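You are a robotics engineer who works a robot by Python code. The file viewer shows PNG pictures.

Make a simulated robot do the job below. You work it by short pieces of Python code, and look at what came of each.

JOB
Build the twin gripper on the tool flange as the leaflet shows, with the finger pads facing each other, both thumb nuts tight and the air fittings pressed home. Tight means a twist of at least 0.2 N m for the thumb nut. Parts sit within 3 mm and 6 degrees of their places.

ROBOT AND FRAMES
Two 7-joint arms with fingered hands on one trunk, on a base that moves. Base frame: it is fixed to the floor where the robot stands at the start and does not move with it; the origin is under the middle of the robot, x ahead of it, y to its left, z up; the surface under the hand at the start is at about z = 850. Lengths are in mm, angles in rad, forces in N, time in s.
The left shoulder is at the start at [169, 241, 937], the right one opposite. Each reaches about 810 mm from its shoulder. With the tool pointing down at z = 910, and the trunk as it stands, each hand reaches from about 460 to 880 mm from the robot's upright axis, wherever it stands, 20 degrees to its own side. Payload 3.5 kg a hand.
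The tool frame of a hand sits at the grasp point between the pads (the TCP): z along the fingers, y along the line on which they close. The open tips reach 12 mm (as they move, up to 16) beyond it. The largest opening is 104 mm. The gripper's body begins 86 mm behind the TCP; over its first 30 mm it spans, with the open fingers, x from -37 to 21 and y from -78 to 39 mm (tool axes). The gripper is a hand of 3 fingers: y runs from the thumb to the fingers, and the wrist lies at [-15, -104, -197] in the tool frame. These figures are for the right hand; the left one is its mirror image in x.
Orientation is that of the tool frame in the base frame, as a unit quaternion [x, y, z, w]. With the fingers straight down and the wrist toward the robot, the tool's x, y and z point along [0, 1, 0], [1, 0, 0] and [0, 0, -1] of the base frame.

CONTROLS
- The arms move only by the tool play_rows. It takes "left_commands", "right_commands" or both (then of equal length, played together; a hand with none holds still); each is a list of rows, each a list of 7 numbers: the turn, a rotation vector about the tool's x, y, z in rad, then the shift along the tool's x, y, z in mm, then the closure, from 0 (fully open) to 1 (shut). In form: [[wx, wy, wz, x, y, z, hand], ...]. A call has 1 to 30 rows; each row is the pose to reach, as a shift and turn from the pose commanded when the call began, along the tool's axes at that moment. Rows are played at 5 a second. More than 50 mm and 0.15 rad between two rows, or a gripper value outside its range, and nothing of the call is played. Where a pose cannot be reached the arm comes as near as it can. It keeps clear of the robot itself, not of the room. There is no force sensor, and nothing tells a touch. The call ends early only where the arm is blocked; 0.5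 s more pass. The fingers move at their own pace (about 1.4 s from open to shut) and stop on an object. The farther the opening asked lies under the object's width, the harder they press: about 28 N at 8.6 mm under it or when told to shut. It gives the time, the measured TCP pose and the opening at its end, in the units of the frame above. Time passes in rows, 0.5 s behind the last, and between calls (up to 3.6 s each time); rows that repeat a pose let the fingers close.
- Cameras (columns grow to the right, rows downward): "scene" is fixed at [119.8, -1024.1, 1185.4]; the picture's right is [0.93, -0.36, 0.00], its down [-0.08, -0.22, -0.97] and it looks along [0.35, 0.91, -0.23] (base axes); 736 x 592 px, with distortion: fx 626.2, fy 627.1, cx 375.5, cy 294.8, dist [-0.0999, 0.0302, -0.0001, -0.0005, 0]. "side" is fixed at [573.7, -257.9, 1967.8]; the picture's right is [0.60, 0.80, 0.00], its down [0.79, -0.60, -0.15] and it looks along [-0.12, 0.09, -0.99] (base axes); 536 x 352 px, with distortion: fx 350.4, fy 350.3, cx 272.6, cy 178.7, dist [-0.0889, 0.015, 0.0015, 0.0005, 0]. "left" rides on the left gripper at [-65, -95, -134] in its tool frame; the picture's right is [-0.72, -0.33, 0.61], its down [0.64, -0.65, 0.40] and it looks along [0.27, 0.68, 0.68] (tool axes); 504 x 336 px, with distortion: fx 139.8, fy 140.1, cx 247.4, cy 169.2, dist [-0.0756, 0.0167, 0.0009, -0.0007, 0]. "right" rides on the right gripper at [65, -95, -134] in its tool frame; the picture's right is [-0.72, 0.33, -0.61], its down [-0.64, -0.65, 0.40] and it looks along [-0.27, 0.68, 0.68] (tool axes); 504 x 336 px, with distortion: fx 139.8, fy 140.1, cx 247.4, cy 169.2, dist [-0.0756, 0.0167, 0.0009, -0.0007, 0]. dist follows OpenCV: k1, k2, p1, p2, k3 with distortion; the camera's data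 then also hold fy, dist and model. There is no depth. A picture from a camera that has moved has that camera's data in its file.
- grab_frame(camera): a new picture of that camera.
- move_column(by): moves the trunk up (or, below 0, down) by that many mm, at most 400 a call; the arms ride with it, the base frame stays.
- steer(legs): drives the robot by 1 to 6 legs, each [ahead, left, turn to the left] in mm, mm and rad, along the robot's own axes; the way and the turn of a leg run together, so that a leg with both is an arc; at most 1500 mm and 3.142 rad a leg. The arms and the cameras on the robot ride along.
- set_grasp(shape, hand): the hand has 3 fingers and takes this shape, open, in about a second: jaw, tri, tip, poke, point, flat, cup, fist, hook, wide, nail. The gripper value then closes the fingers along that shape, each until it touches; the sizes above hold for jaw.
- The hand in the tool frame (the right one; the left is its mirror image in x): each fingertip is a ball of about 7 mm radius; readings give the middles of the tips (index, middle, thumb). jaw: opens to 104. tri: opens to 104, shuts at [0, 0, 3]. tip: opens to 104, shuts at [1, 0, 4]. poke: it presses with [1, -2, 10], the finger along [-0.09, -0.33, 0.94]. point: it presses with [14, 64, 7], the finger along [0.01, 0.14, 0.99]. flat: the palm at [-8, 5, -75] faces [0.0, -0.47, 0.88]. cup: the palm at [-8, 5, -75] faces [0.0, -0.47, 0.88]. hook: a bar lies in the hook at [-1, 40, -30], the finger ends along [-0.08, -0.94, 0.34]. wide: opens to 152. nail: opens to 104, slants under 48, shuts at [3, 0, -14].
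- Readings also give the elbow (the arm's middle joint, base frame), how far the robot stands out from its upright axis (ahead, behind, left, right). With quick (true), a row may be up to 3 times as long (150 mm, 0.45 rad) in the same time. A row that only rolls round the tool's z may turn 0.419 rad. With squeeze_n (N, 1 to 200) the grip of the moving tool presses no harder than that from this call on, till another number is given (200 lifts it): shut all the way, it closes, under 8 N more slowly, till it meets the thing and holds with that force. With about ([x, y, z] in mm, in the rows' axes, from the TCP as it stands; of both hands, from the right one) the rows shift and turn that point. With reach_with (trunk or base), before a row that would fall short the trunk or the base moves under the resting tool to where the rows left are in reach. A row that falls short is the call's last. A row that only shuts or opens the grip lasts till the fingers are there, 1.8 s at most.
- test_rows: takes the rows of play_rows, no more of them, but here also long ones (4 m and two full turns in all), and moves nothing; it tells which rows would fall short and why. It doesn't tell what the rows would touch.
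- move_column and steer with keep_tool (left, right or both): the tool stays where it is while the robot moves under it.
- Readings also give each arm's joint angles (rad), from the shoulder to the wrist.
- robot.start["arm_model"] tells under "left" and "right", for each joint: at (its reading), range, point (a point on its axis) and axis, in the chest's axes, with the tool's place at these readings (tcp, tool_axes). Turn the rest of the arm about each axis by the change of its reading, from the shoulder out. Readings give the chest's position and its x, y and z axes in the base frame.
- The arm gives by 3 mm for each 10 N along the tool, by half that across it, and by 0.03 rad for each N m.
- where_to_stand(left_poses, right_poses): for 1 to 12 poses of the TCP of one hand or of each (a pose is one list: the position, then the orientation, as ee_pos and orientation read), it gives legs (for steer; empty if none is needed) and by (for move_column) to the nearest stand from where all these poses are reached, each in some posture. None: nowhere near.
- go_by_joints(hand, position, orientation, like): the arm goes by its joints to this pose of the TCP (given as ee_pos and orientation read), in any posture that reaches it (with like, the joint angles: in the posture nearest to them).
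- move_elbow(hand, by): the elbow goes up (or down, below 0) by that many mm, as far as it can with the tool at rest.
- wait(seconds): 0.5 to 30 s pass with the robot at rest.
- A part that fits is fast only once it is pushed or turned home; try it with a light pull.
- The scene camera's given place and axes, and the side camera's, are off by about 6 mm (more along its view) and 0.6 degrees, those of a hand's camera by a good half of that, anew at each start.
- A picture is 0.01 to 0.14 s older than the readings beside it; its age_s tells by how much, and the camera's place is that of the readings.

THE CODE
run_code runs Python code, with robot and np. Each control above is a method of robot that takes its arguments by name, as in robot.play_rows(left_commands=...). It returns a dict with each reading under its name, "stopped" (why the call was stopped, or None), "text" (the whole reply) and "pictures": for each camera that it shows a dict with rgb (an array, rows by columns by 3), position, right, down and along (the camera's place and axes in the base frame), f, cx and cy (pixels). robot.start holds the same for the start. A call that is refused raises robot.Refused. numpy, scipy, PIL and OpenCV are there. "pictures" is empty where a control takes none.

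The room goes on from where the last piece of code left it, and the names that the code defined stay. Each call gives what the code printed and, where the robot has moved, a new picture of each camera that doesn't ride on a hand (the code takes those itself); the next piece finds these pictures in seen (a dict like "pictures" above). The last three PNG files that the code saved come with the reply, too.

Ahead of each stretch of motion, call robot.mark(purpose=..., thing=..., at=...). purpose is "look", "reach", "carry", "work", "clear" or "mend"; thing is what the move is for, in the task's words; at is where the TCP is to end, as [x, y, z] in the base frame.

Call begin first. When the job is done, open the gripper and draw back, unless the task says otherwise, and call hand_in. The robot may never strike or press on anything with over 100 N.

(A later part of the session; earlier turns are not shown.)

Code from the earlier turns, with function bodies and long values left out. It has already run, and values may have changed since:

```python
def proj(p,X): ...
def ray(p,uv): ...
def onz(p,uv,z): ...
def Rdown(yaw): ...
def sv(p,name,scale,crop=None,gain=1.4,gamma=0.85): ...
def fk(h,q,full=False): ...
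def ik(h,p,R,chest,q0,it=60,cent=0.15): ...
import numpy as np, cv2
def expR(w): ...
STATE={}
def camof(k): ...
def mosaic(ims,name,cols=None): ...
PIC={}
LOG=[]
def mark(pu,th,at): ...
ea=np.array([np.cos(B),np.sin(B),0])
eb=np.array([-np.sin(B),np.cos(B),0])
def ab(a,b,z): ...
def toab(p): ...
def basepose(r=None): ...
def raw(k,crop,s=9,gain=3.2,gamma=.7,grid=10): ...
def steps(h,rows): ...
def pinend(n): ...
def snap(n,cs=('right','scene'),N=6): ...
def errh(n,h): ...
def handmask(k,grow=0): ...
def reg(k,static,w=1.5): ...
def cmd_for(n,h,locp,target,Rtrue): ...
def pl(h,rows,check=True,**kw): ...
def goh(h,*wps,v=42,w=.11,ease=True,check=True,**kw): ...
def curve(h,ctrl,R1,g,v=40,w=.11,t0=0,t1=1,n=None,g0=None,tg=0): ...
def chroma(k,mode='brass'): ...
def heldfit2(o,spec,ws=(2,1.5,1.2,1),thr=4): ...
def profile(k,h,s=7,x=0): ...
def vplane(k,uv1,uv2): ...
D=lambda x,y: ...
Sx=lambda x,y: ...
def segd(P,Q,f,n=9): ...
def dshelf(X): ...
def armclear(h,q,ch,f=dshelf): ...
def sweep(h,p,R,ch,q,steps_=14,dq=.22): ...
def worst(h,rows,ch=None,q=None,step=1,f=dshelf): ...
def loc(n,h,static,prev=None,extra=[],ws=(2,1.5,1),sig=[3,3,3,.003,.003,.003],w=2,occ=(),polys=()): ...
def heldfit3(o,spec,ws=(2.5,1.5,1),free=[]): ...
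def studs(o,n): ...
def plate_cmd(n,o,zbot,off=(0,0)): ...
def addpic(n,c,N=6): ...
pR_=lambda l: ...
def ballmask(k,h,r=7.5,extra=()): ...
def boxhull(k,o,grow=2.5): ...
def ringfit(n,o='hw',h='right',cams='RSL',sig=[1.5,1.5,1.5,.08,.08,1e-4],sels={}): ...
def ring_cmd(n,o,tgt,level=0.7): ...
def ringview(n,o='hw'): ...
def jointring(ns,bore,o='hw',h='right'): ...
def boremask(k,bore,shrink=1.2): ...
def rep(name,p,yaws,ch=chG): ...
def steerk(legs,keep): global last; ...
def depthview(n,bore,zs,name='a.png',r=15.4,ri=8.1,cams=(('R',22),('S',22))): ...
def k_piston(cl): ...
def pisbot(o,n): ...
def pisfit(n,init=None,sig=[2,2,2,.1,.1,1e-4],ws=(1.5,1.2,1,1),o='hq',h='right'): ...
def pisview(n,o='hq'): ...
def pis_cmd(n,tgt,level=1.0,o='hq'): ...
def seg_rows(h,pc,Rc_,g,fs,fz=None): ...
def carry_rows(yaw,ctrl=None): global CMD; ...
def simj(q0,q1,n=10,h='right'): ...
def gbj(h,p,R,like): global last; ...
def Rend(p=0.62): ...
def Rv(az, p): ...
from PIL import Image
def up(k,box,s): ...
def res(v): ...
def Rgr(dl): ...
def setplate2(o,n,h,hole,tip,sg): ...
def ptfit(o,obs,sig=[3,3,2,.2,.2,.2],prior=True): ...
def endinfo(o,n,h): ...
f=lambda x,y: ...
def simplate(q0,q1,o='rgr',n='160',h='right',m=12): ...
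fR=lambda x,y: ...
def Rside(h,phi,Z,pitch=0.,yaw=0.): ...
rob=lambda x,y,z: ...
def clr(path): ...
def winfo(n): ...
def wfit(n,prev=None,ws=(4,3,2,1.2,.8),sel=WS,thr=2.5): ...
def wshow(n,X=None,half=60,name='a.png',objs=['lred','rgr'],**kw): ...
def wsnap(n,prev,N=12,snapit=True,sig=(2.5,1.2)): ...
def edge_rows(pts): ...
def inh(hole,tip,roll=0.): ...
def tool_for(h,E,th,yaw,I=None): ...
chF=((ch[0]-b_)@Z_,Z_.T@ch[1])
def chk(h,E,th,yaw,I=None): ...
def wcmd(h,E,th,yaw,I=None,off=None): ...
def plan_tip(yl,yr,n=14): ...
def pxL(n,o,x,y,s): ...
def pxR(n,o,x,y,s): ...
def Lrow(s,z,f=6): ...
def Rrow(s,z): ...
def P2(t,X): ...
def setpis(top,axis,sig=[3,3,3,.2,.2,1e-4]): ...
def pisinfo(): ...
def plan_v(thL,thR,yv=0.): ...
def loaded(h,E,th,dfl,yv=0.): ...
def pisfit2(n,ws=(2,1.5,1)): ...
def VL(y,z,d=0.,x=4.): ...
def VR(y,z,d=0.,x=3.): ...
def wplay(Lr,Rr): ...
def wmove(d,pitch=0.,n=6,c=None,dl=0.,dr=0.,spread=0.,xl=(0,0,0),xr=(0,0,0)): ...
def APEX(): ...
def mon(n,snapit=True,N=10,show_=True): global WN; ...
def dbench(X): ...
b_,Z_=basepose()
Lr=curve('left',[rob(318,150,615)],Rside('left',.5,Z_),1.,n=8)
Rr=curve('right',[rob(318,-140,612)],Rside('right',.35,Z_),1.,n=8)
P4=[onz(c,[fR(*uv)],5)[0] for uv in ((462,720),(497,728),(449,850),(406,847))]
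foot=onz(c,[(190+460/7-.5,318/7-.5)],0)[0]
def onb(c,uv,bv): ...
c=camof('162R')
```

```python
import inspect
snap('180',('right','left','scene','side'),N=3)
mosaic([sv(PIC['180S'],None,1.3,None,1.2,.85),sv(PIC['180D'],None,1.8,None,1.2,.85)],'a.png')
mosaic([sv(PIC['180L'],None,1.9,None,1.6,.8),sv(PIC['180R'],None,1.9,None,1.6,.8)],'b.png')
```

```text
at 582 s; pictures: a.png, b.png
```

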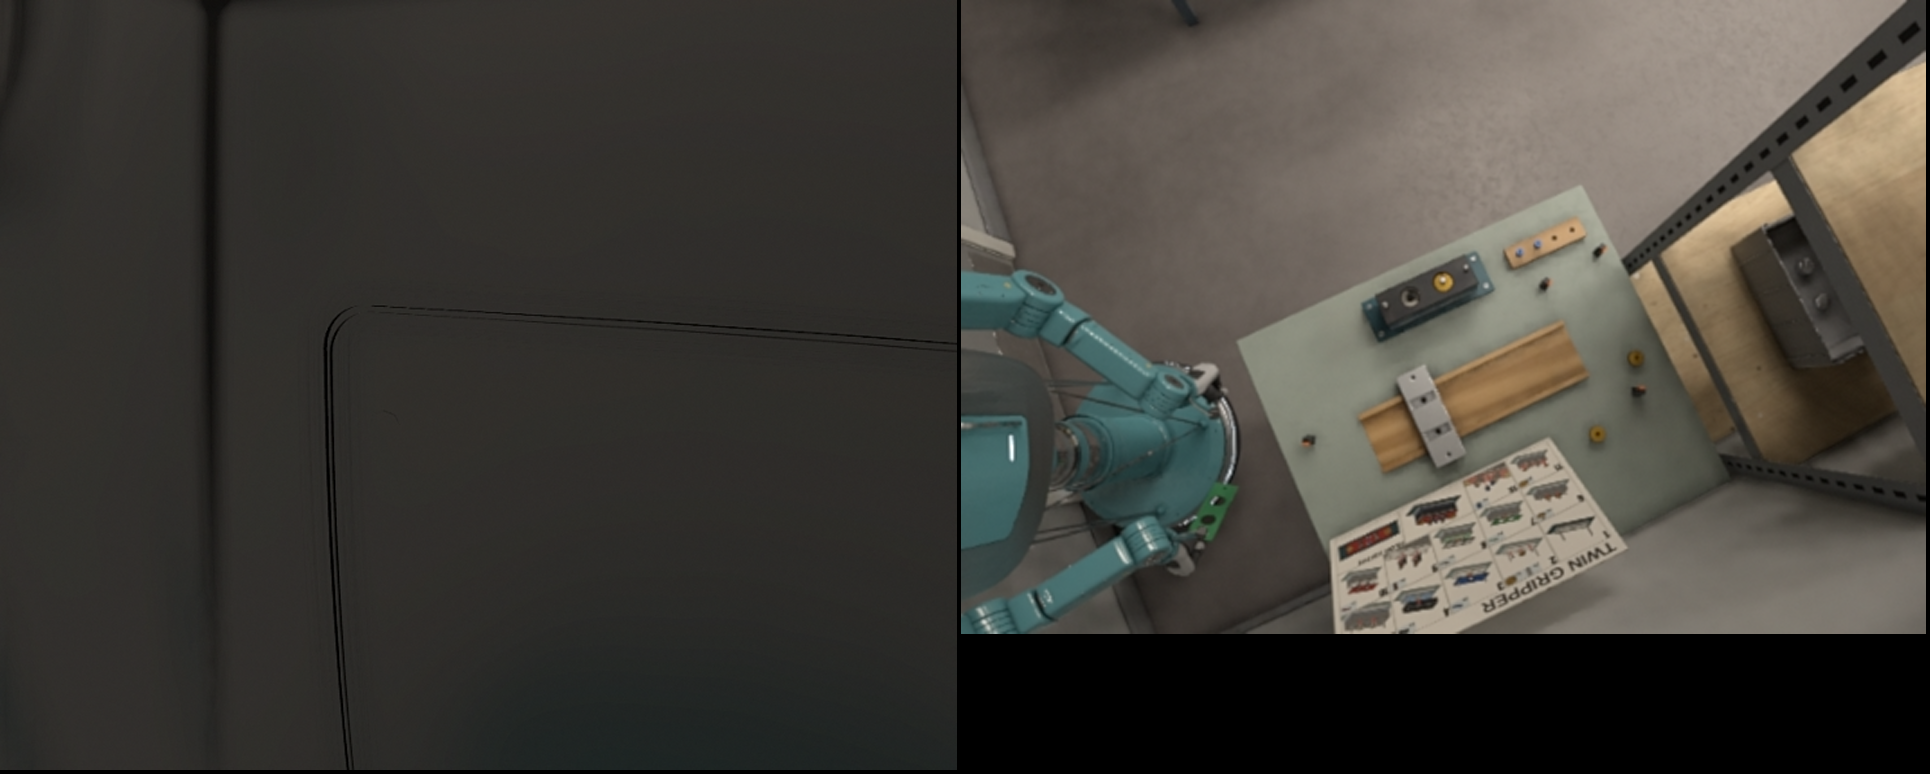

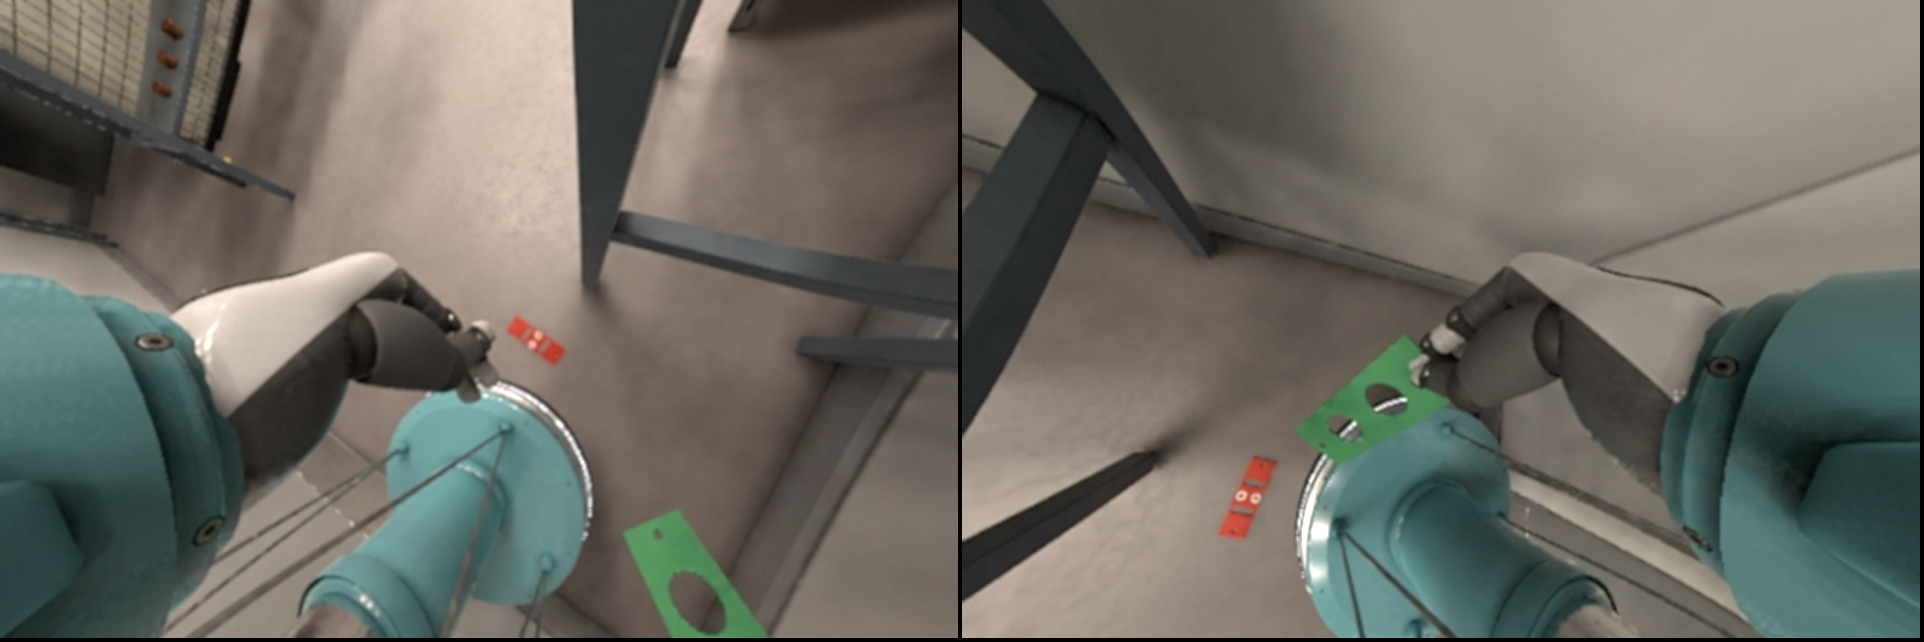

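```python
snap('180',('right','left','scene','side'),N=10)
mosaic([raw('180L',(90,55,170,115),s=12,gain=1.8),raw('180L',(255,150,315,205),s=12,gain=1.5)],'a.png')
c=camof('180L')
for nm,uv in [('yellow',(119.6,84.3)),('leg',(154,103.5)),('red',(282,179))]:
    P=onz(c,[uv],10 if nm=='yellow' else 0)[0]; print(nm,P.round(),toab(P).round())
mosaic([sv(PIC['180D'],None,3,None,1.6,.8)],'b.png')
```

```text
yellow [-1741.   101.    10.] [-1723.  -272.    10.]
leg [-1040.  -169.     0.] [-980. -386.    0.]
red [ 189. -655.    0.] [ 324. -600.    0.]
at 582 s; pictures: a.png, b.png
```

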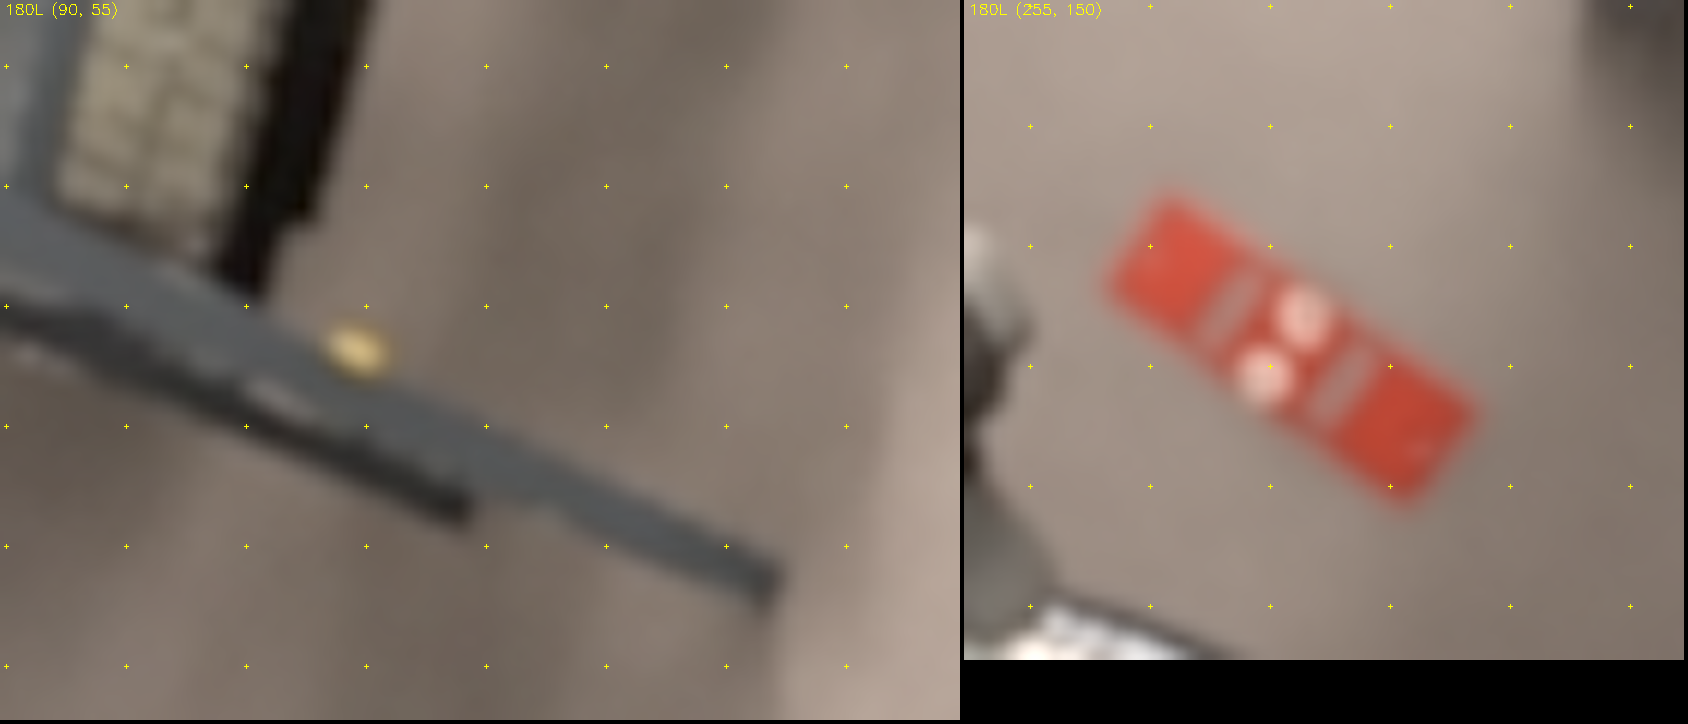

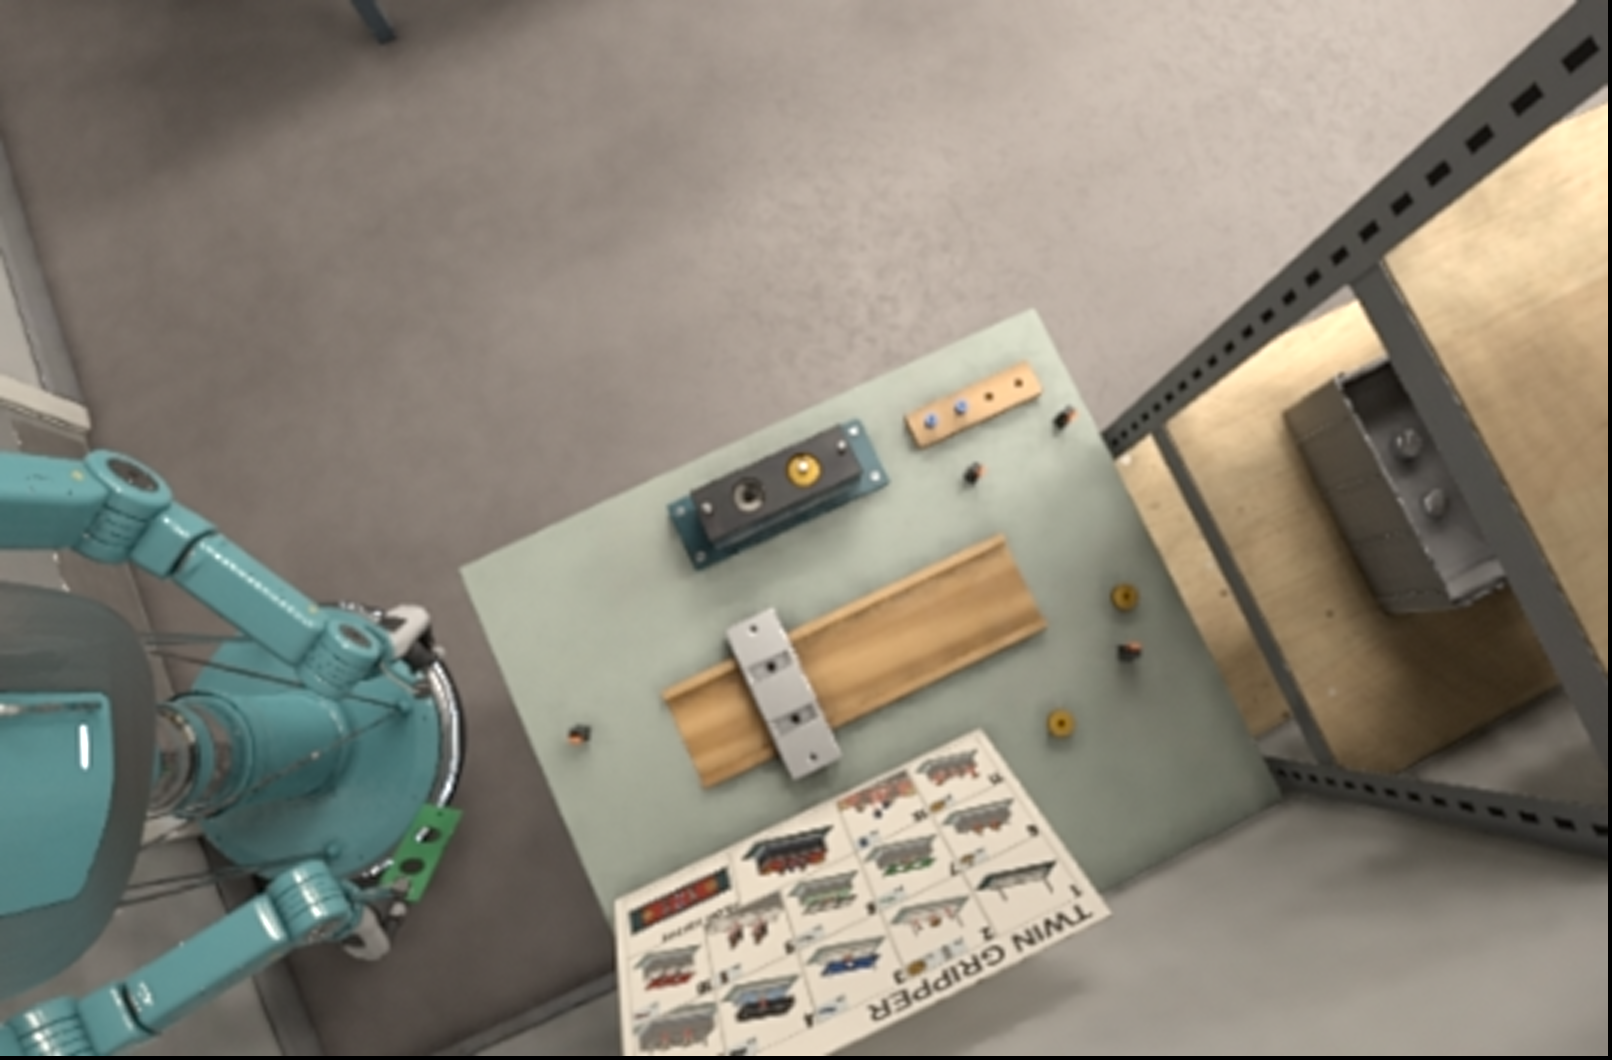

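```python
ims=[]
for k in ['177L','178L','179L','180L']:
    if k in PIC:
        print(k,STATE[k[:-1]]['r']['time'])
        ims.append(sv(PIC[k],None,1.9,None,1.6,.8))
mosaic(ims,'a.png',2)
c=camof('180L'); print(proj(c,ab(312,264,16)), proj(camof('180R'),ab(312,264,16)),proj(camof('180D'),ab(312,264,16)))
```

```text
177L 576.3
178L 576.3
179L 582.5
180L 582.5
[[336.923  23.012]] [[-19187.345   4305.632]] [[313.999 150.427]]
at 582 s; pictures: a.png
```

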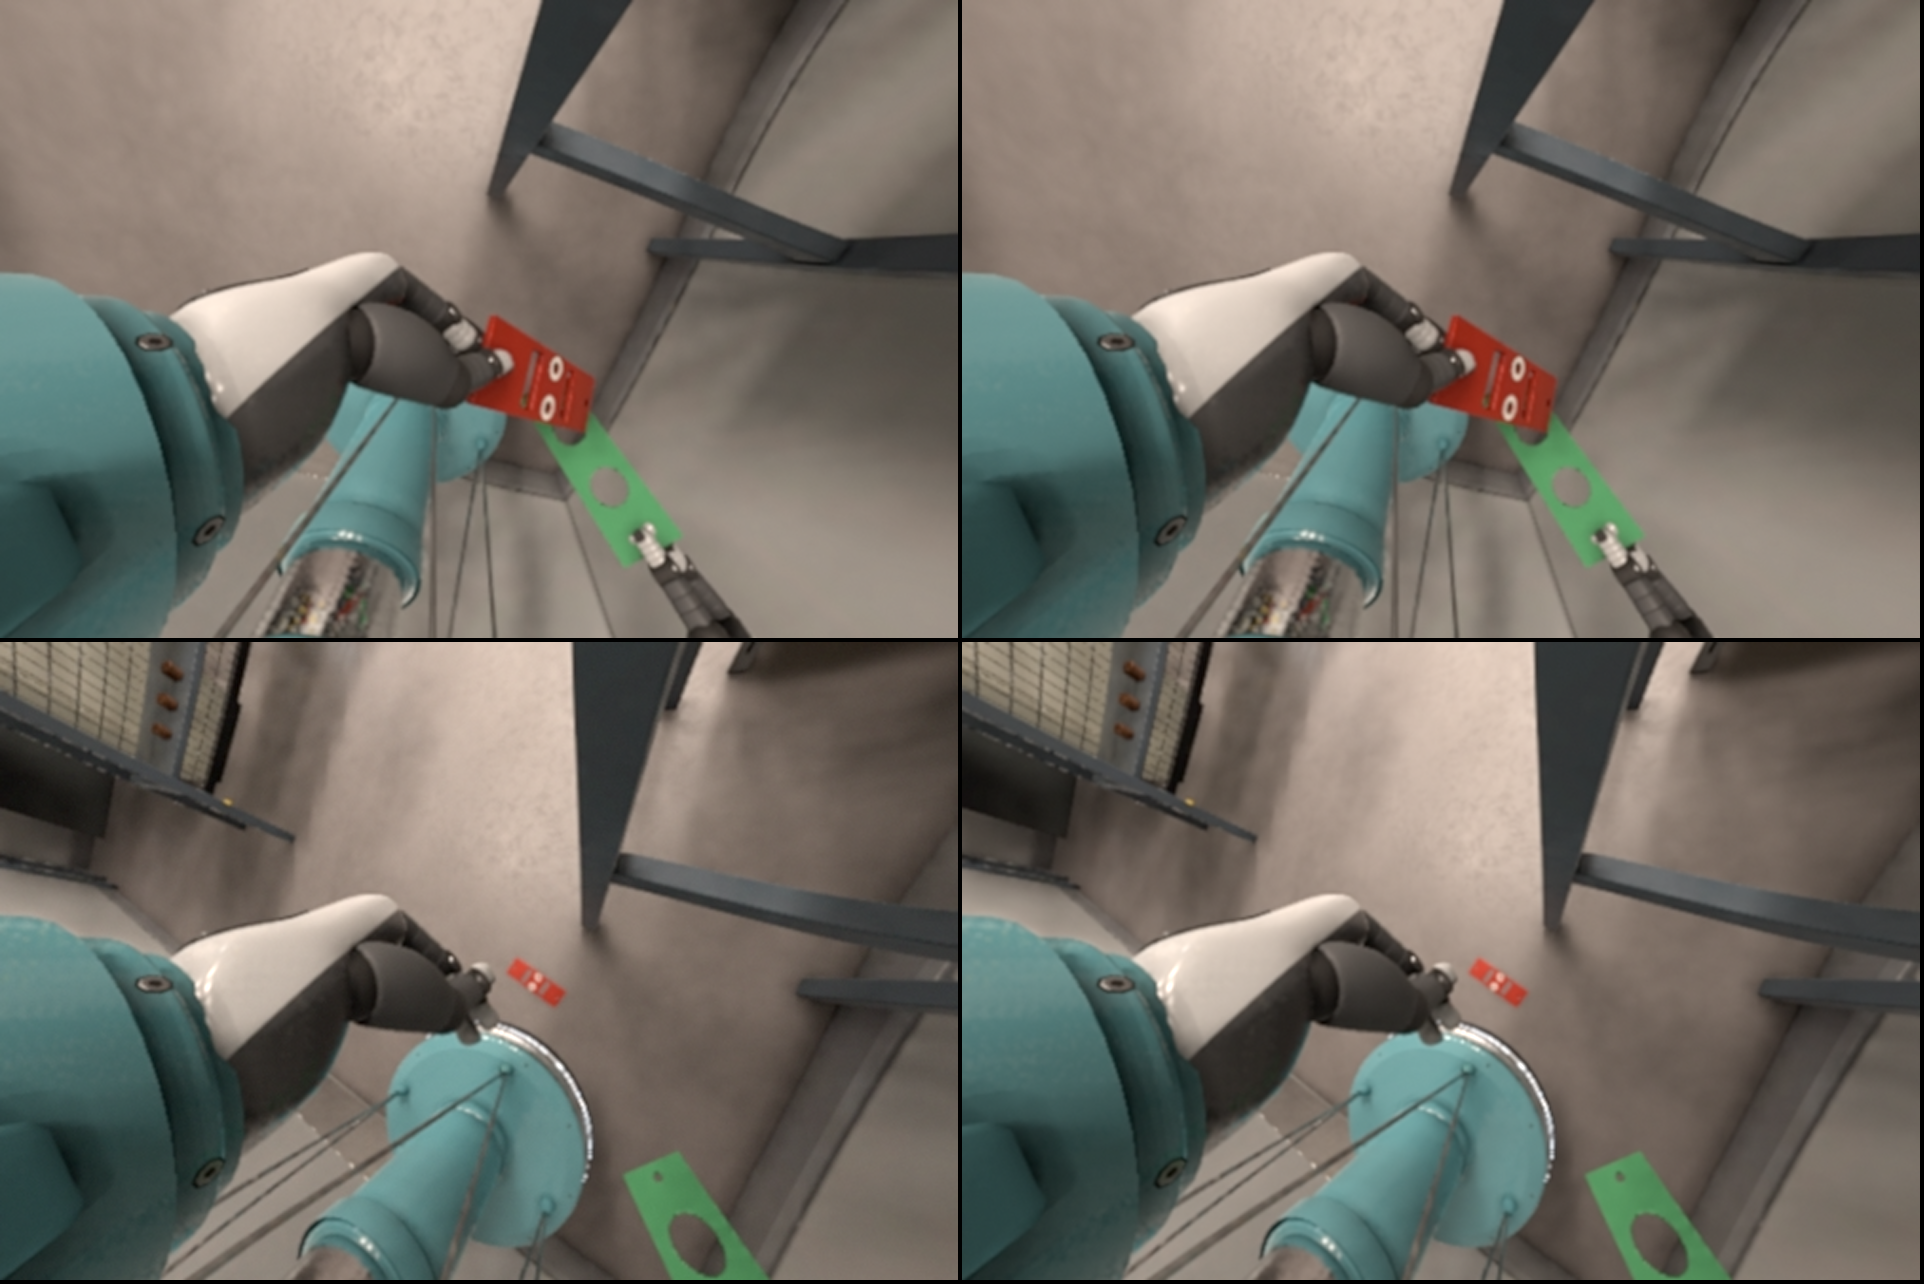

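```python
mosaic([raw(k,(290,0,410,60),s=8,gain=1.6) for k in ['179L','180L']]+[raw(k,(90,55,170,115),s=8,gain=1.6) for k in ['179L','180L']],'a.png',2)
print([k for k in PIC if k[:3] in ('176','177','178','179')])
mosaic([sv(PIC[k],None,1.8,None,1.4,.8) for k in ['177D','178D','179D','180D'] if k in PIC],'b.png',2)
```

```text
['176R', '176L', '177R', '177L', '178R', '178L', '178D', '179R', '179L']
at 582 s; pictures: a.png, b.png
```

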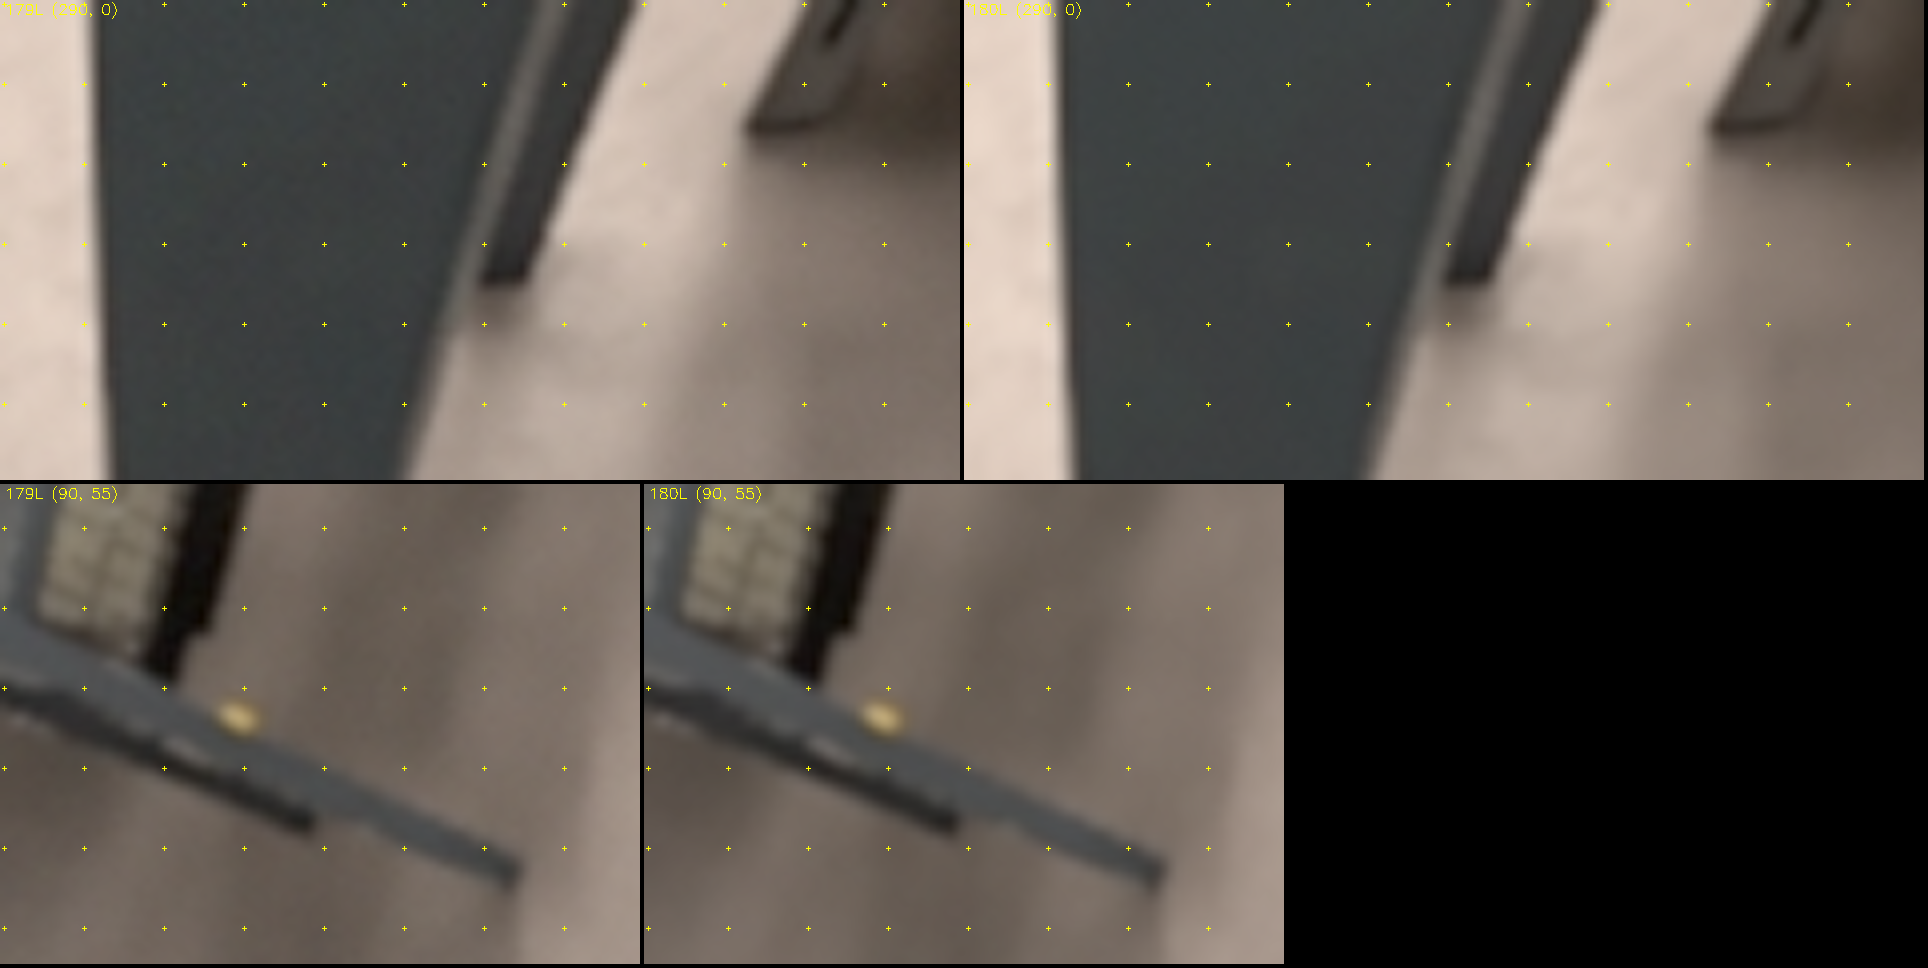

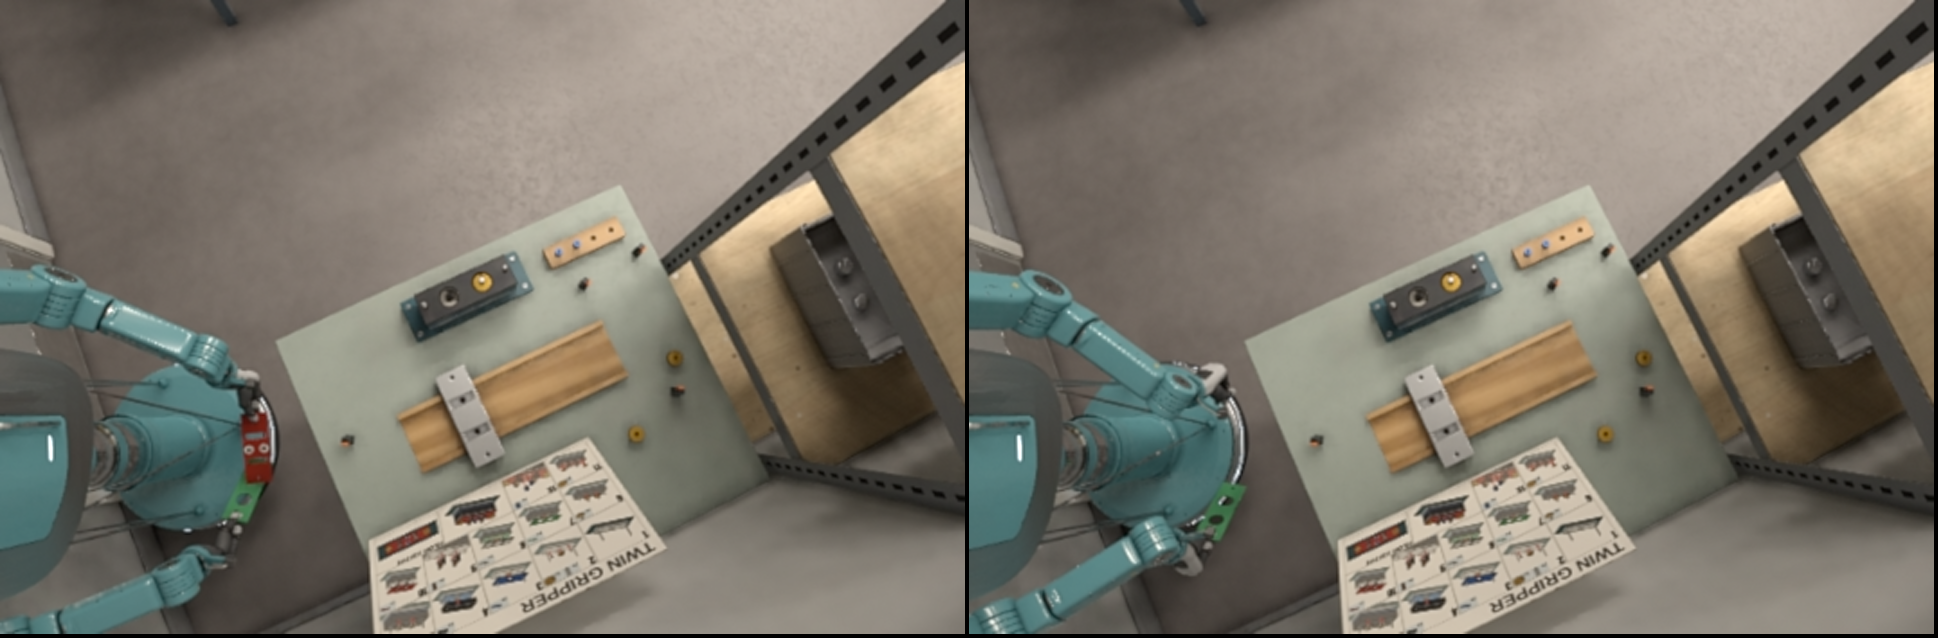

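```python
def views_of(X,keys=None):
    out=[]
    for k in (keys or PIC):
        try: c=camof(k)
        except Exception as e: continue
        d=X-c['position']; z=d@c['along']
        if z<=0.25*np.linalg.norm(d): continue
        uv=proj(c,X)[0]; H_,W_=PIC[k]['f32'].shape[:2]
        if 5<uv[0]<W_-5 and 5<uv[1]<H_-5: out.append((k,uv))
    return out
Xy=ab(-1723,-272,10)
v=views_of(Xy); print([(k,u.round().tolist()) for k,u in v])
v2=views_of(ab(312,264,16),[k for k in PIC if k[:3] in ('176','177','178','179','180')]); print(v2)
ims=[]
for k,uv in v2:
    ims.append(raw(k,(max(0,int(uv[0])-25),max(0,int(uv[1])-20),int(uv[0])+25,int(uv[1])+20),s=8,gain=1.6))
mosaic(ims,'a.png',4)
```

```text
[('36L', [63.0, 235.0]), ('42L', [63.0, 235.0]), ('43L', [151.0, 191.0]), ('44L', [149.0, 191.0]), ('45L', [148.0, 191.0]), ('46L', [148.0, 191.0]), ('47R', [393.0, 256.0]), ('47L', [148.0, 191.0]), ('48R', [361.0, 272.0]), ('49R', [360.0, 274.0]), ('50R', [395.0, 257.0]), ('51R', [359.0, 262.0]), ('51L', [148.0, 191.0]), ('52R', [342.0, 329.0]), ('52L', [126.0, 281.0]), ('53R', [404.0, 155.0]), ('54R', [454.0, 151.0]), ('55R', [456.0, 191.0]), ('56R', [453.0, 188.0]), ('57R', [453.0, 188.0]), ('58R', [447.0, 187.0]), ('59R', [432.0, 187.0]), ('60R', [394.0, 184.0]), ('61R', [364.0, 182.0]), ('62R', [332.0, 179.0]), ('63R', [324.0, 258.0]), ('63L', [181.0, 281.0]), ('64R', [330.0, 260.0]), ('64L', [178.0, 284.0]), ('65R', [339.0, 268.0]), ('65L', [168.0, 294.0]), ('66R', [339.0, 268.0]), ('66L', [168.0, 295.0]), ('67R', [339.0, 269.0]), ('67L', [167.0, 294.0]), ('68R', [336.0, 268.0]), ('68L', [172.0, 293.0]), ('78R', [154.0, 212.0]), ('79R', [171.0, 222.0]), ('80R', [170.0, 222.0]), ('81R', [169.0, 222.0]), ('82R', [168.0, 223.0]), ('153L', [73.0, 240.0]), ('154L', [64.0, 243.0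]), ('155L', [61.0, 242.0]), ('156L', [151.0, 262.0]), ('160L', [152.0, 260.0]), ('161R', [346.0, 254.0]), ('161L', [152.0, 260.0]), ('162L', [111.0, 263.0]), ('163L', [105.0, 76.0]), ('164L', [51.0, 50.0]), ('165L', [45.0, 48.0]), ('166L', [42.0, 48.0]), ('167L', [39.0, 46.0]), ('172L', [25.0, 32.0]), ('173L', [29.0, 33.0]), ('179L', [120.0, 84.0]), ('180L', [120.0, 84.0])]
[('177R', array([ 24.696, 164.031])), ('178R', array([ 24.28 , 164.076])), ('178D', array([313.999, 150.427])), ('179L', array([336.923,  23.012])), ('180L', array([336.923,  23.012])), ('180D', array([313.999, 150.427]))]
at 582 s; pictures: a.png
```

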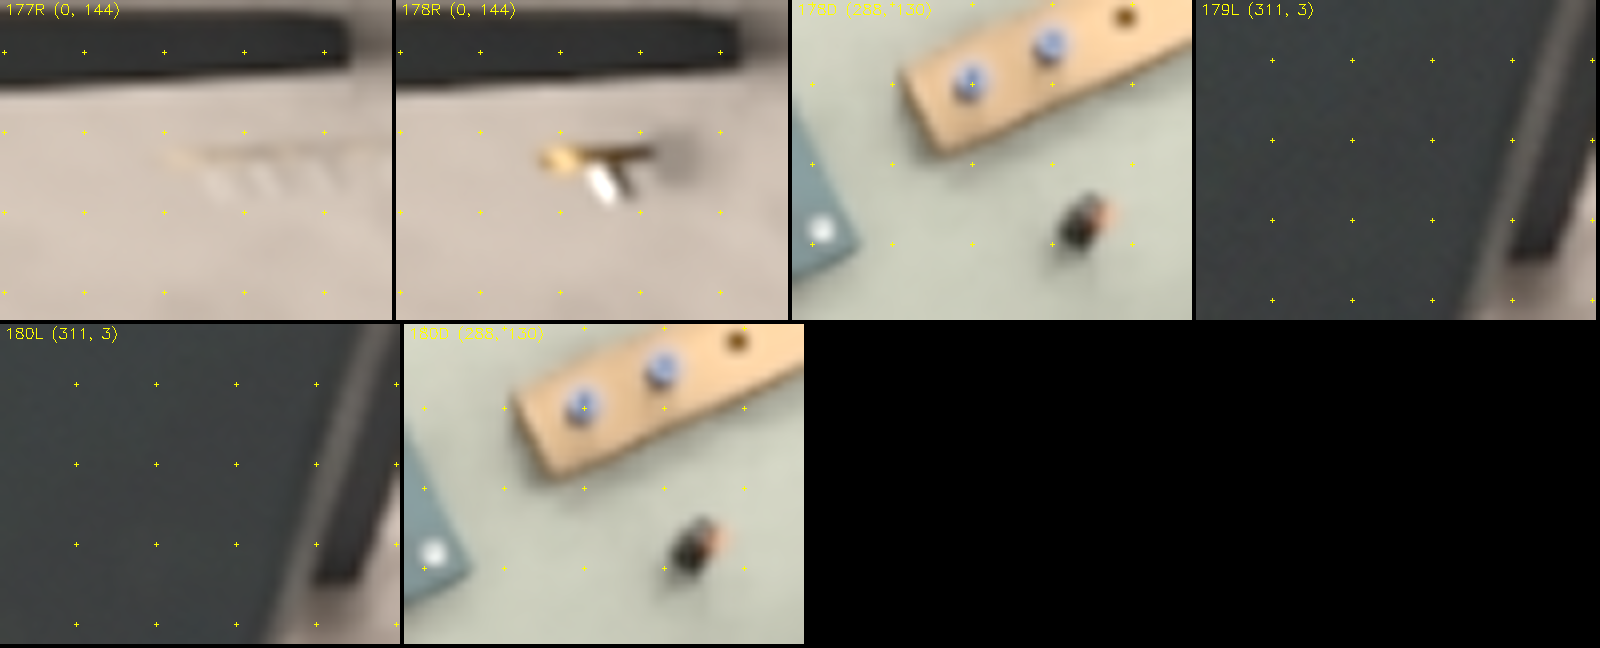

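```python
ims=[]
for k,uv in v:
    if k in ('163L','164L','167L','172L','173L','156L','47R','60R'):
        ims.append(raw(k,(max(0,int(uv[0])-30),max(0,int(uv[1])-24),int(uv[0])+30,int(uv[1])+24),s=7,gain=2))
mosaic(ims,'a.png',4)
```

```text
at 582 s; pictures: a.png
```

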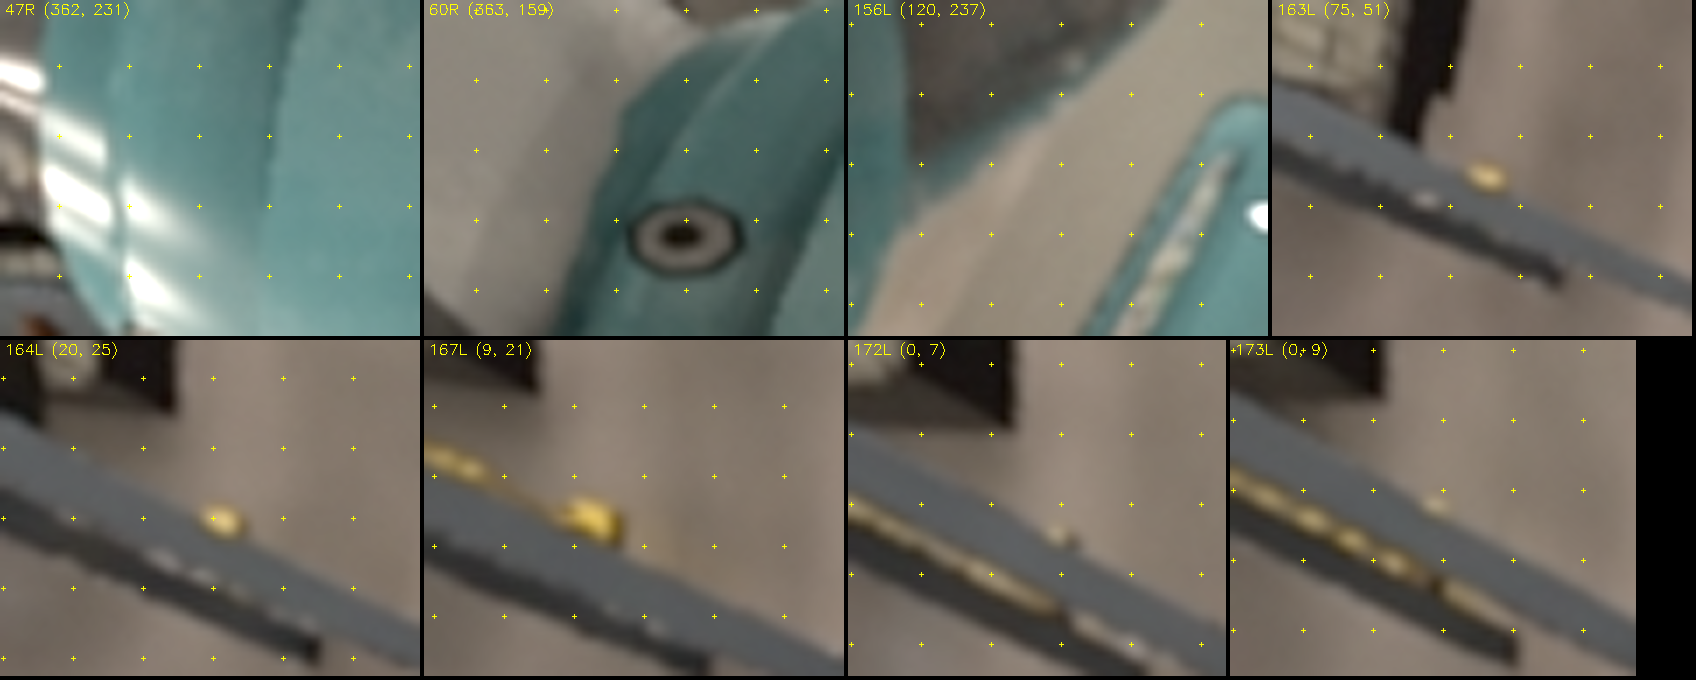

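```python
rec={}
for c_,r in LOG: rec[r['time']]=r
for n,s in STATE.items():
    if 'r' in s: rec[s['r']['time']]=s['r']
for t in sorted(rec):
    r=rec[t]
    if (t>490) or (150<t<0):
        print('%.1f'%t,'L',r['left_shape'],r['left_finger_gap'],r['left_fingertips'],'z%.0f'%r['left_ee_pos'][2],'| R',r['right_finger_gap'],r['right_fingertips'])
```

```text
490.6 L jaw 70.1 [[-6.6, 41.0, 3.9], [10.7, 42.2, 4.4], [0.2, -42.6, 2.5]] z1000 | R 51.5 [[9.4, 33.7, 4.0], [-9.2, 33.1, 3.7], [0.6, -34.3, 2.6]]
495.1 L tri 102.9 [[-9.1, 56.3, 2.5], [8.9, 58.9, 3.0], [-0.4, -58.6, 1.0]] z1005 | R 51.5 [[9.4, 33.7, 4.0], [-9.2, 33.1, 3.7], [0.6, -34.3, 2.6]]
497.4 L tri 34.9 [[-9.7, 25.3, 4.8], [8.7, 24.4, 3.2], [-0.7, -25.0, 3.0]] z981 | R 51.8 [[9.4, 33.7, 4.0], [-9.2, 33.1, 3.7], [0.6, -34.3, 2.6]]
501.4 L tri 0.0 [[-14.2, 3.7, 3.8], [8.5, 4.3, 3.2], [-0.1, -6.4, 2.0]] z980 | R 51.6 [[9.4, 33.7, 4.0], [-9.1, 33.1, 3.0], [2.4, -32.9, 3.8]]
505.8 L tri 0.0 [[-7.1, 3.7, 3.1], [5.6, 5.8, 2.9], [0.6, -7.7, 1.7]] z1081 | R 68.7 [[7.7, 42.5, 4.1], [-9.7, 42.5, 4.1], [-0.3, -42.5, 3.5]]
510.7 L tri 0.0 [[-8.5, 6.2, 3.5], [9.5, 5.0, 3.9], [1.0, -7.3, 2.4]] z1081 | R 68.8 [[7.7, 42.5, 4.1], [-9.7, 42.5, 4.1], [-0.3, -42.5, 3.5]]
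512.9 L tri 0.0 [[-8.9, 5.0, 2.8], [9.0, 5.3, 2.8], [1.0, -7.3, 2.4]] z1081 | R 32.4 [[8.2, 22.4, 3.6], [-9.3, 24.2, 3.8], [-0.1, -23.8, 2.7]]
515.9 L tri 0.0 [[-8.7, 5.9, 4.5], [9.0, 5.3, 2.8], [-0.1, -6.6, 2.0]] z1081 | R 0.0 [[9.3, 3.2, 4.0], [-9.2, 4.4, 4.4], [0.2, -8.8, 3.1]]
518.8 L tri 0.0 [[-9.2, 4.7, 3.3], [7.2, 4.8, 2.6], [-1.7, -7.5, 2.4]] z1081 | R 0.0 [[9.3, 2.3, 4.3], [-7.7, 2.2, 3.2], [1.6, -6.4, 1.7]]
524.7 L tri 0.0 [[-9.1, 5.6, 4.1], [7.0, 5.0, 3.1], [-3.2, -6.4, 2.5]] z1081 | R 0.0 [[9.2, 1.0, 4.8], [-9.1, 2.5, 2.9], [0.0, -6.8, 2.7]]
533.3 L tri 0.0 [[-8.7, 4.7, 4.2], [11.5, 6.1, 3.6], [0.6, -6.8, 2.0]] z600 | R 0.0 [[9.2, 1.0, 4.8], [-7.8, 3.4, 4.6], [-0.3, -5.4, 2.2]]
537.6 L tri 0.0 [[-7.2, 3.5, 2.2], [7.8, 4.8, 3.2], [2.4, -7.2, 2.3]] z600 | R 0.0 [[9.2, 1.0, 4.8], [-9.6, 3.2, 4.3], [-0.3, -5.4, 2.2]]
542.2 L tri 0.0 [[-5.8, 3.6, 3.0], [7.8, 4.8, 3.2], [1.1, -7.1, 1.9]] z267 | R 0.0 [[9.2, 1.0, 4.8], [-9.0, 2.2, 4.1], [-0.3, -5.4, 2.2]]
546.1 L tri 0.0 [[-8.0, 6.0, 4.0], [10.0, 4.8, 2.9], [-0.9, -6.3, 1.6]] z205 | R 0.0 [[9.2, 1.0, 4.8], [-9.2, 2.0, 3.2], [-0.3, -5.4, 2.2]]
548.6 L tri 0.0 [[-5.4, 6.8, 3.2], [8.5, 6.1, 3.8], [2.3, -5.8, 2.7]] z205 | R 0.0 [[9.2, 1.0, 4.8], [-9.2, 2.0, 3.2], [0.7, -6.3, 2.7]]
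552.0 L tri 0.0 [[-11.9, 5.0, 3.6], [9.2, 5.2, 3.9], [0.3, -6.2, 2.3]] z137 | R 0.0 [[9.2, 1.0, 4.8], [-9.2, 2.0, 3.2], [0.1, -6.9, 2.1]]
554.7 L tri 0.0 [[-9.1, 5.5, 3.4], [11.1, 4.9, 3.0], [-0.6, -6.1, 1.9]] z131 | R 0.0 [[9.2, 1.0, 4.8], [-9.2, 2.0, 3.2], [0.1, -6.9, 2.1]]
556.3 L tri 0.0 [[-8.5, 4.4, 4.5], [11.1, 4.9, 3.0], [0.6, -6.2, 1.7]] z128 | R 0.0 [[10.2, 0.0, 3.5], [-7.5, 2.1, 2.7], [0.1, -6.9, 2.1]]
559.0 L tri 0.0 [[-7.7, 2.2, 2.6], [10.0, 5.0, 3.9], [2.0, -7.3, 2.2]] z143 | R 0.0 [[10.2, 0.0, 3.5], [-7.3, 2.0, 4.5], [0.9, -5.5, 2.3]]
561.7 L tri 0.0 [[-10.6, 4.1, 3.0], [9.2, 5.3, 3.0], [0.4, -7.0, 1.9]] z133 | R 0.0 [[8.9, 0.1, 3.4], [-11.1, 1.2, 3.3], [-0.2, -6.8, 2.1]]
563.9 L tri 0.0 [[-9.7, 4.6, 4.4], [9.2, 5.3, 3.0], [-1.6, -6.8, 1.8]] z132 | R 0.0 [[8.9, 0.1, 3.4], [-9.3, 2.5, 2.7], [-0.2, -6.8, 2.1]]
566.2 L tri 0.0 [[-9.7, 3.5, 3.5], [9.5, 4.7, 3.3], [-0.5, -9.5, 3.0]] z129 | R 0.0 [[8.0, -0.1, 2.9], [-8.9, 0.5, 2.6], [-0.3, -8.2, 1.8]]
568.8 L tri 0.0 [[-6.7, 4.3, 3.6], [11.0, 3.8, 2.9], [-0.7, -8.7, 3.1]] z152 | R 0.0 [[8.0, -0.1, 2.9], [-8.9, 0.5, 2.6], [-0.3, -8.2, 1.8]]
571.7 L tri 0.0 [[-8.1, 2.8, 3.9], [11.2, 4.9, 2.6], [1.1, -9.0, 3.3]] z281 | R 0.0 [[9.0, -0.3, 2.5], [-9.9, 0.9, 2.8], [-0.9, -7.8, 1.6]]
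576.3 L tri 0.0 [[-8.5, 2.7, 2.8], [5.2, 6.8, 4.5], [4.0, -4.3, 0.8]] z611 | R 0.0 [[6.4, 0.3, 3.5], [-9.4, 3.2, 4.3], [-0.9, -5.8, 2.0]]
582.5 L tri 0.0 [[-5.3, -7.3, -1.2], [9.6, -10.2, -5.4], [-15.4, 17.6, -7.9]] z614 | R 0.0 [[7.6, 2.0, 3.8], [-7.6, 1.0, 2.8], [1.2, -4.8, 0.7]]
at 582 s; pictures: none, as the robot has not moved
```

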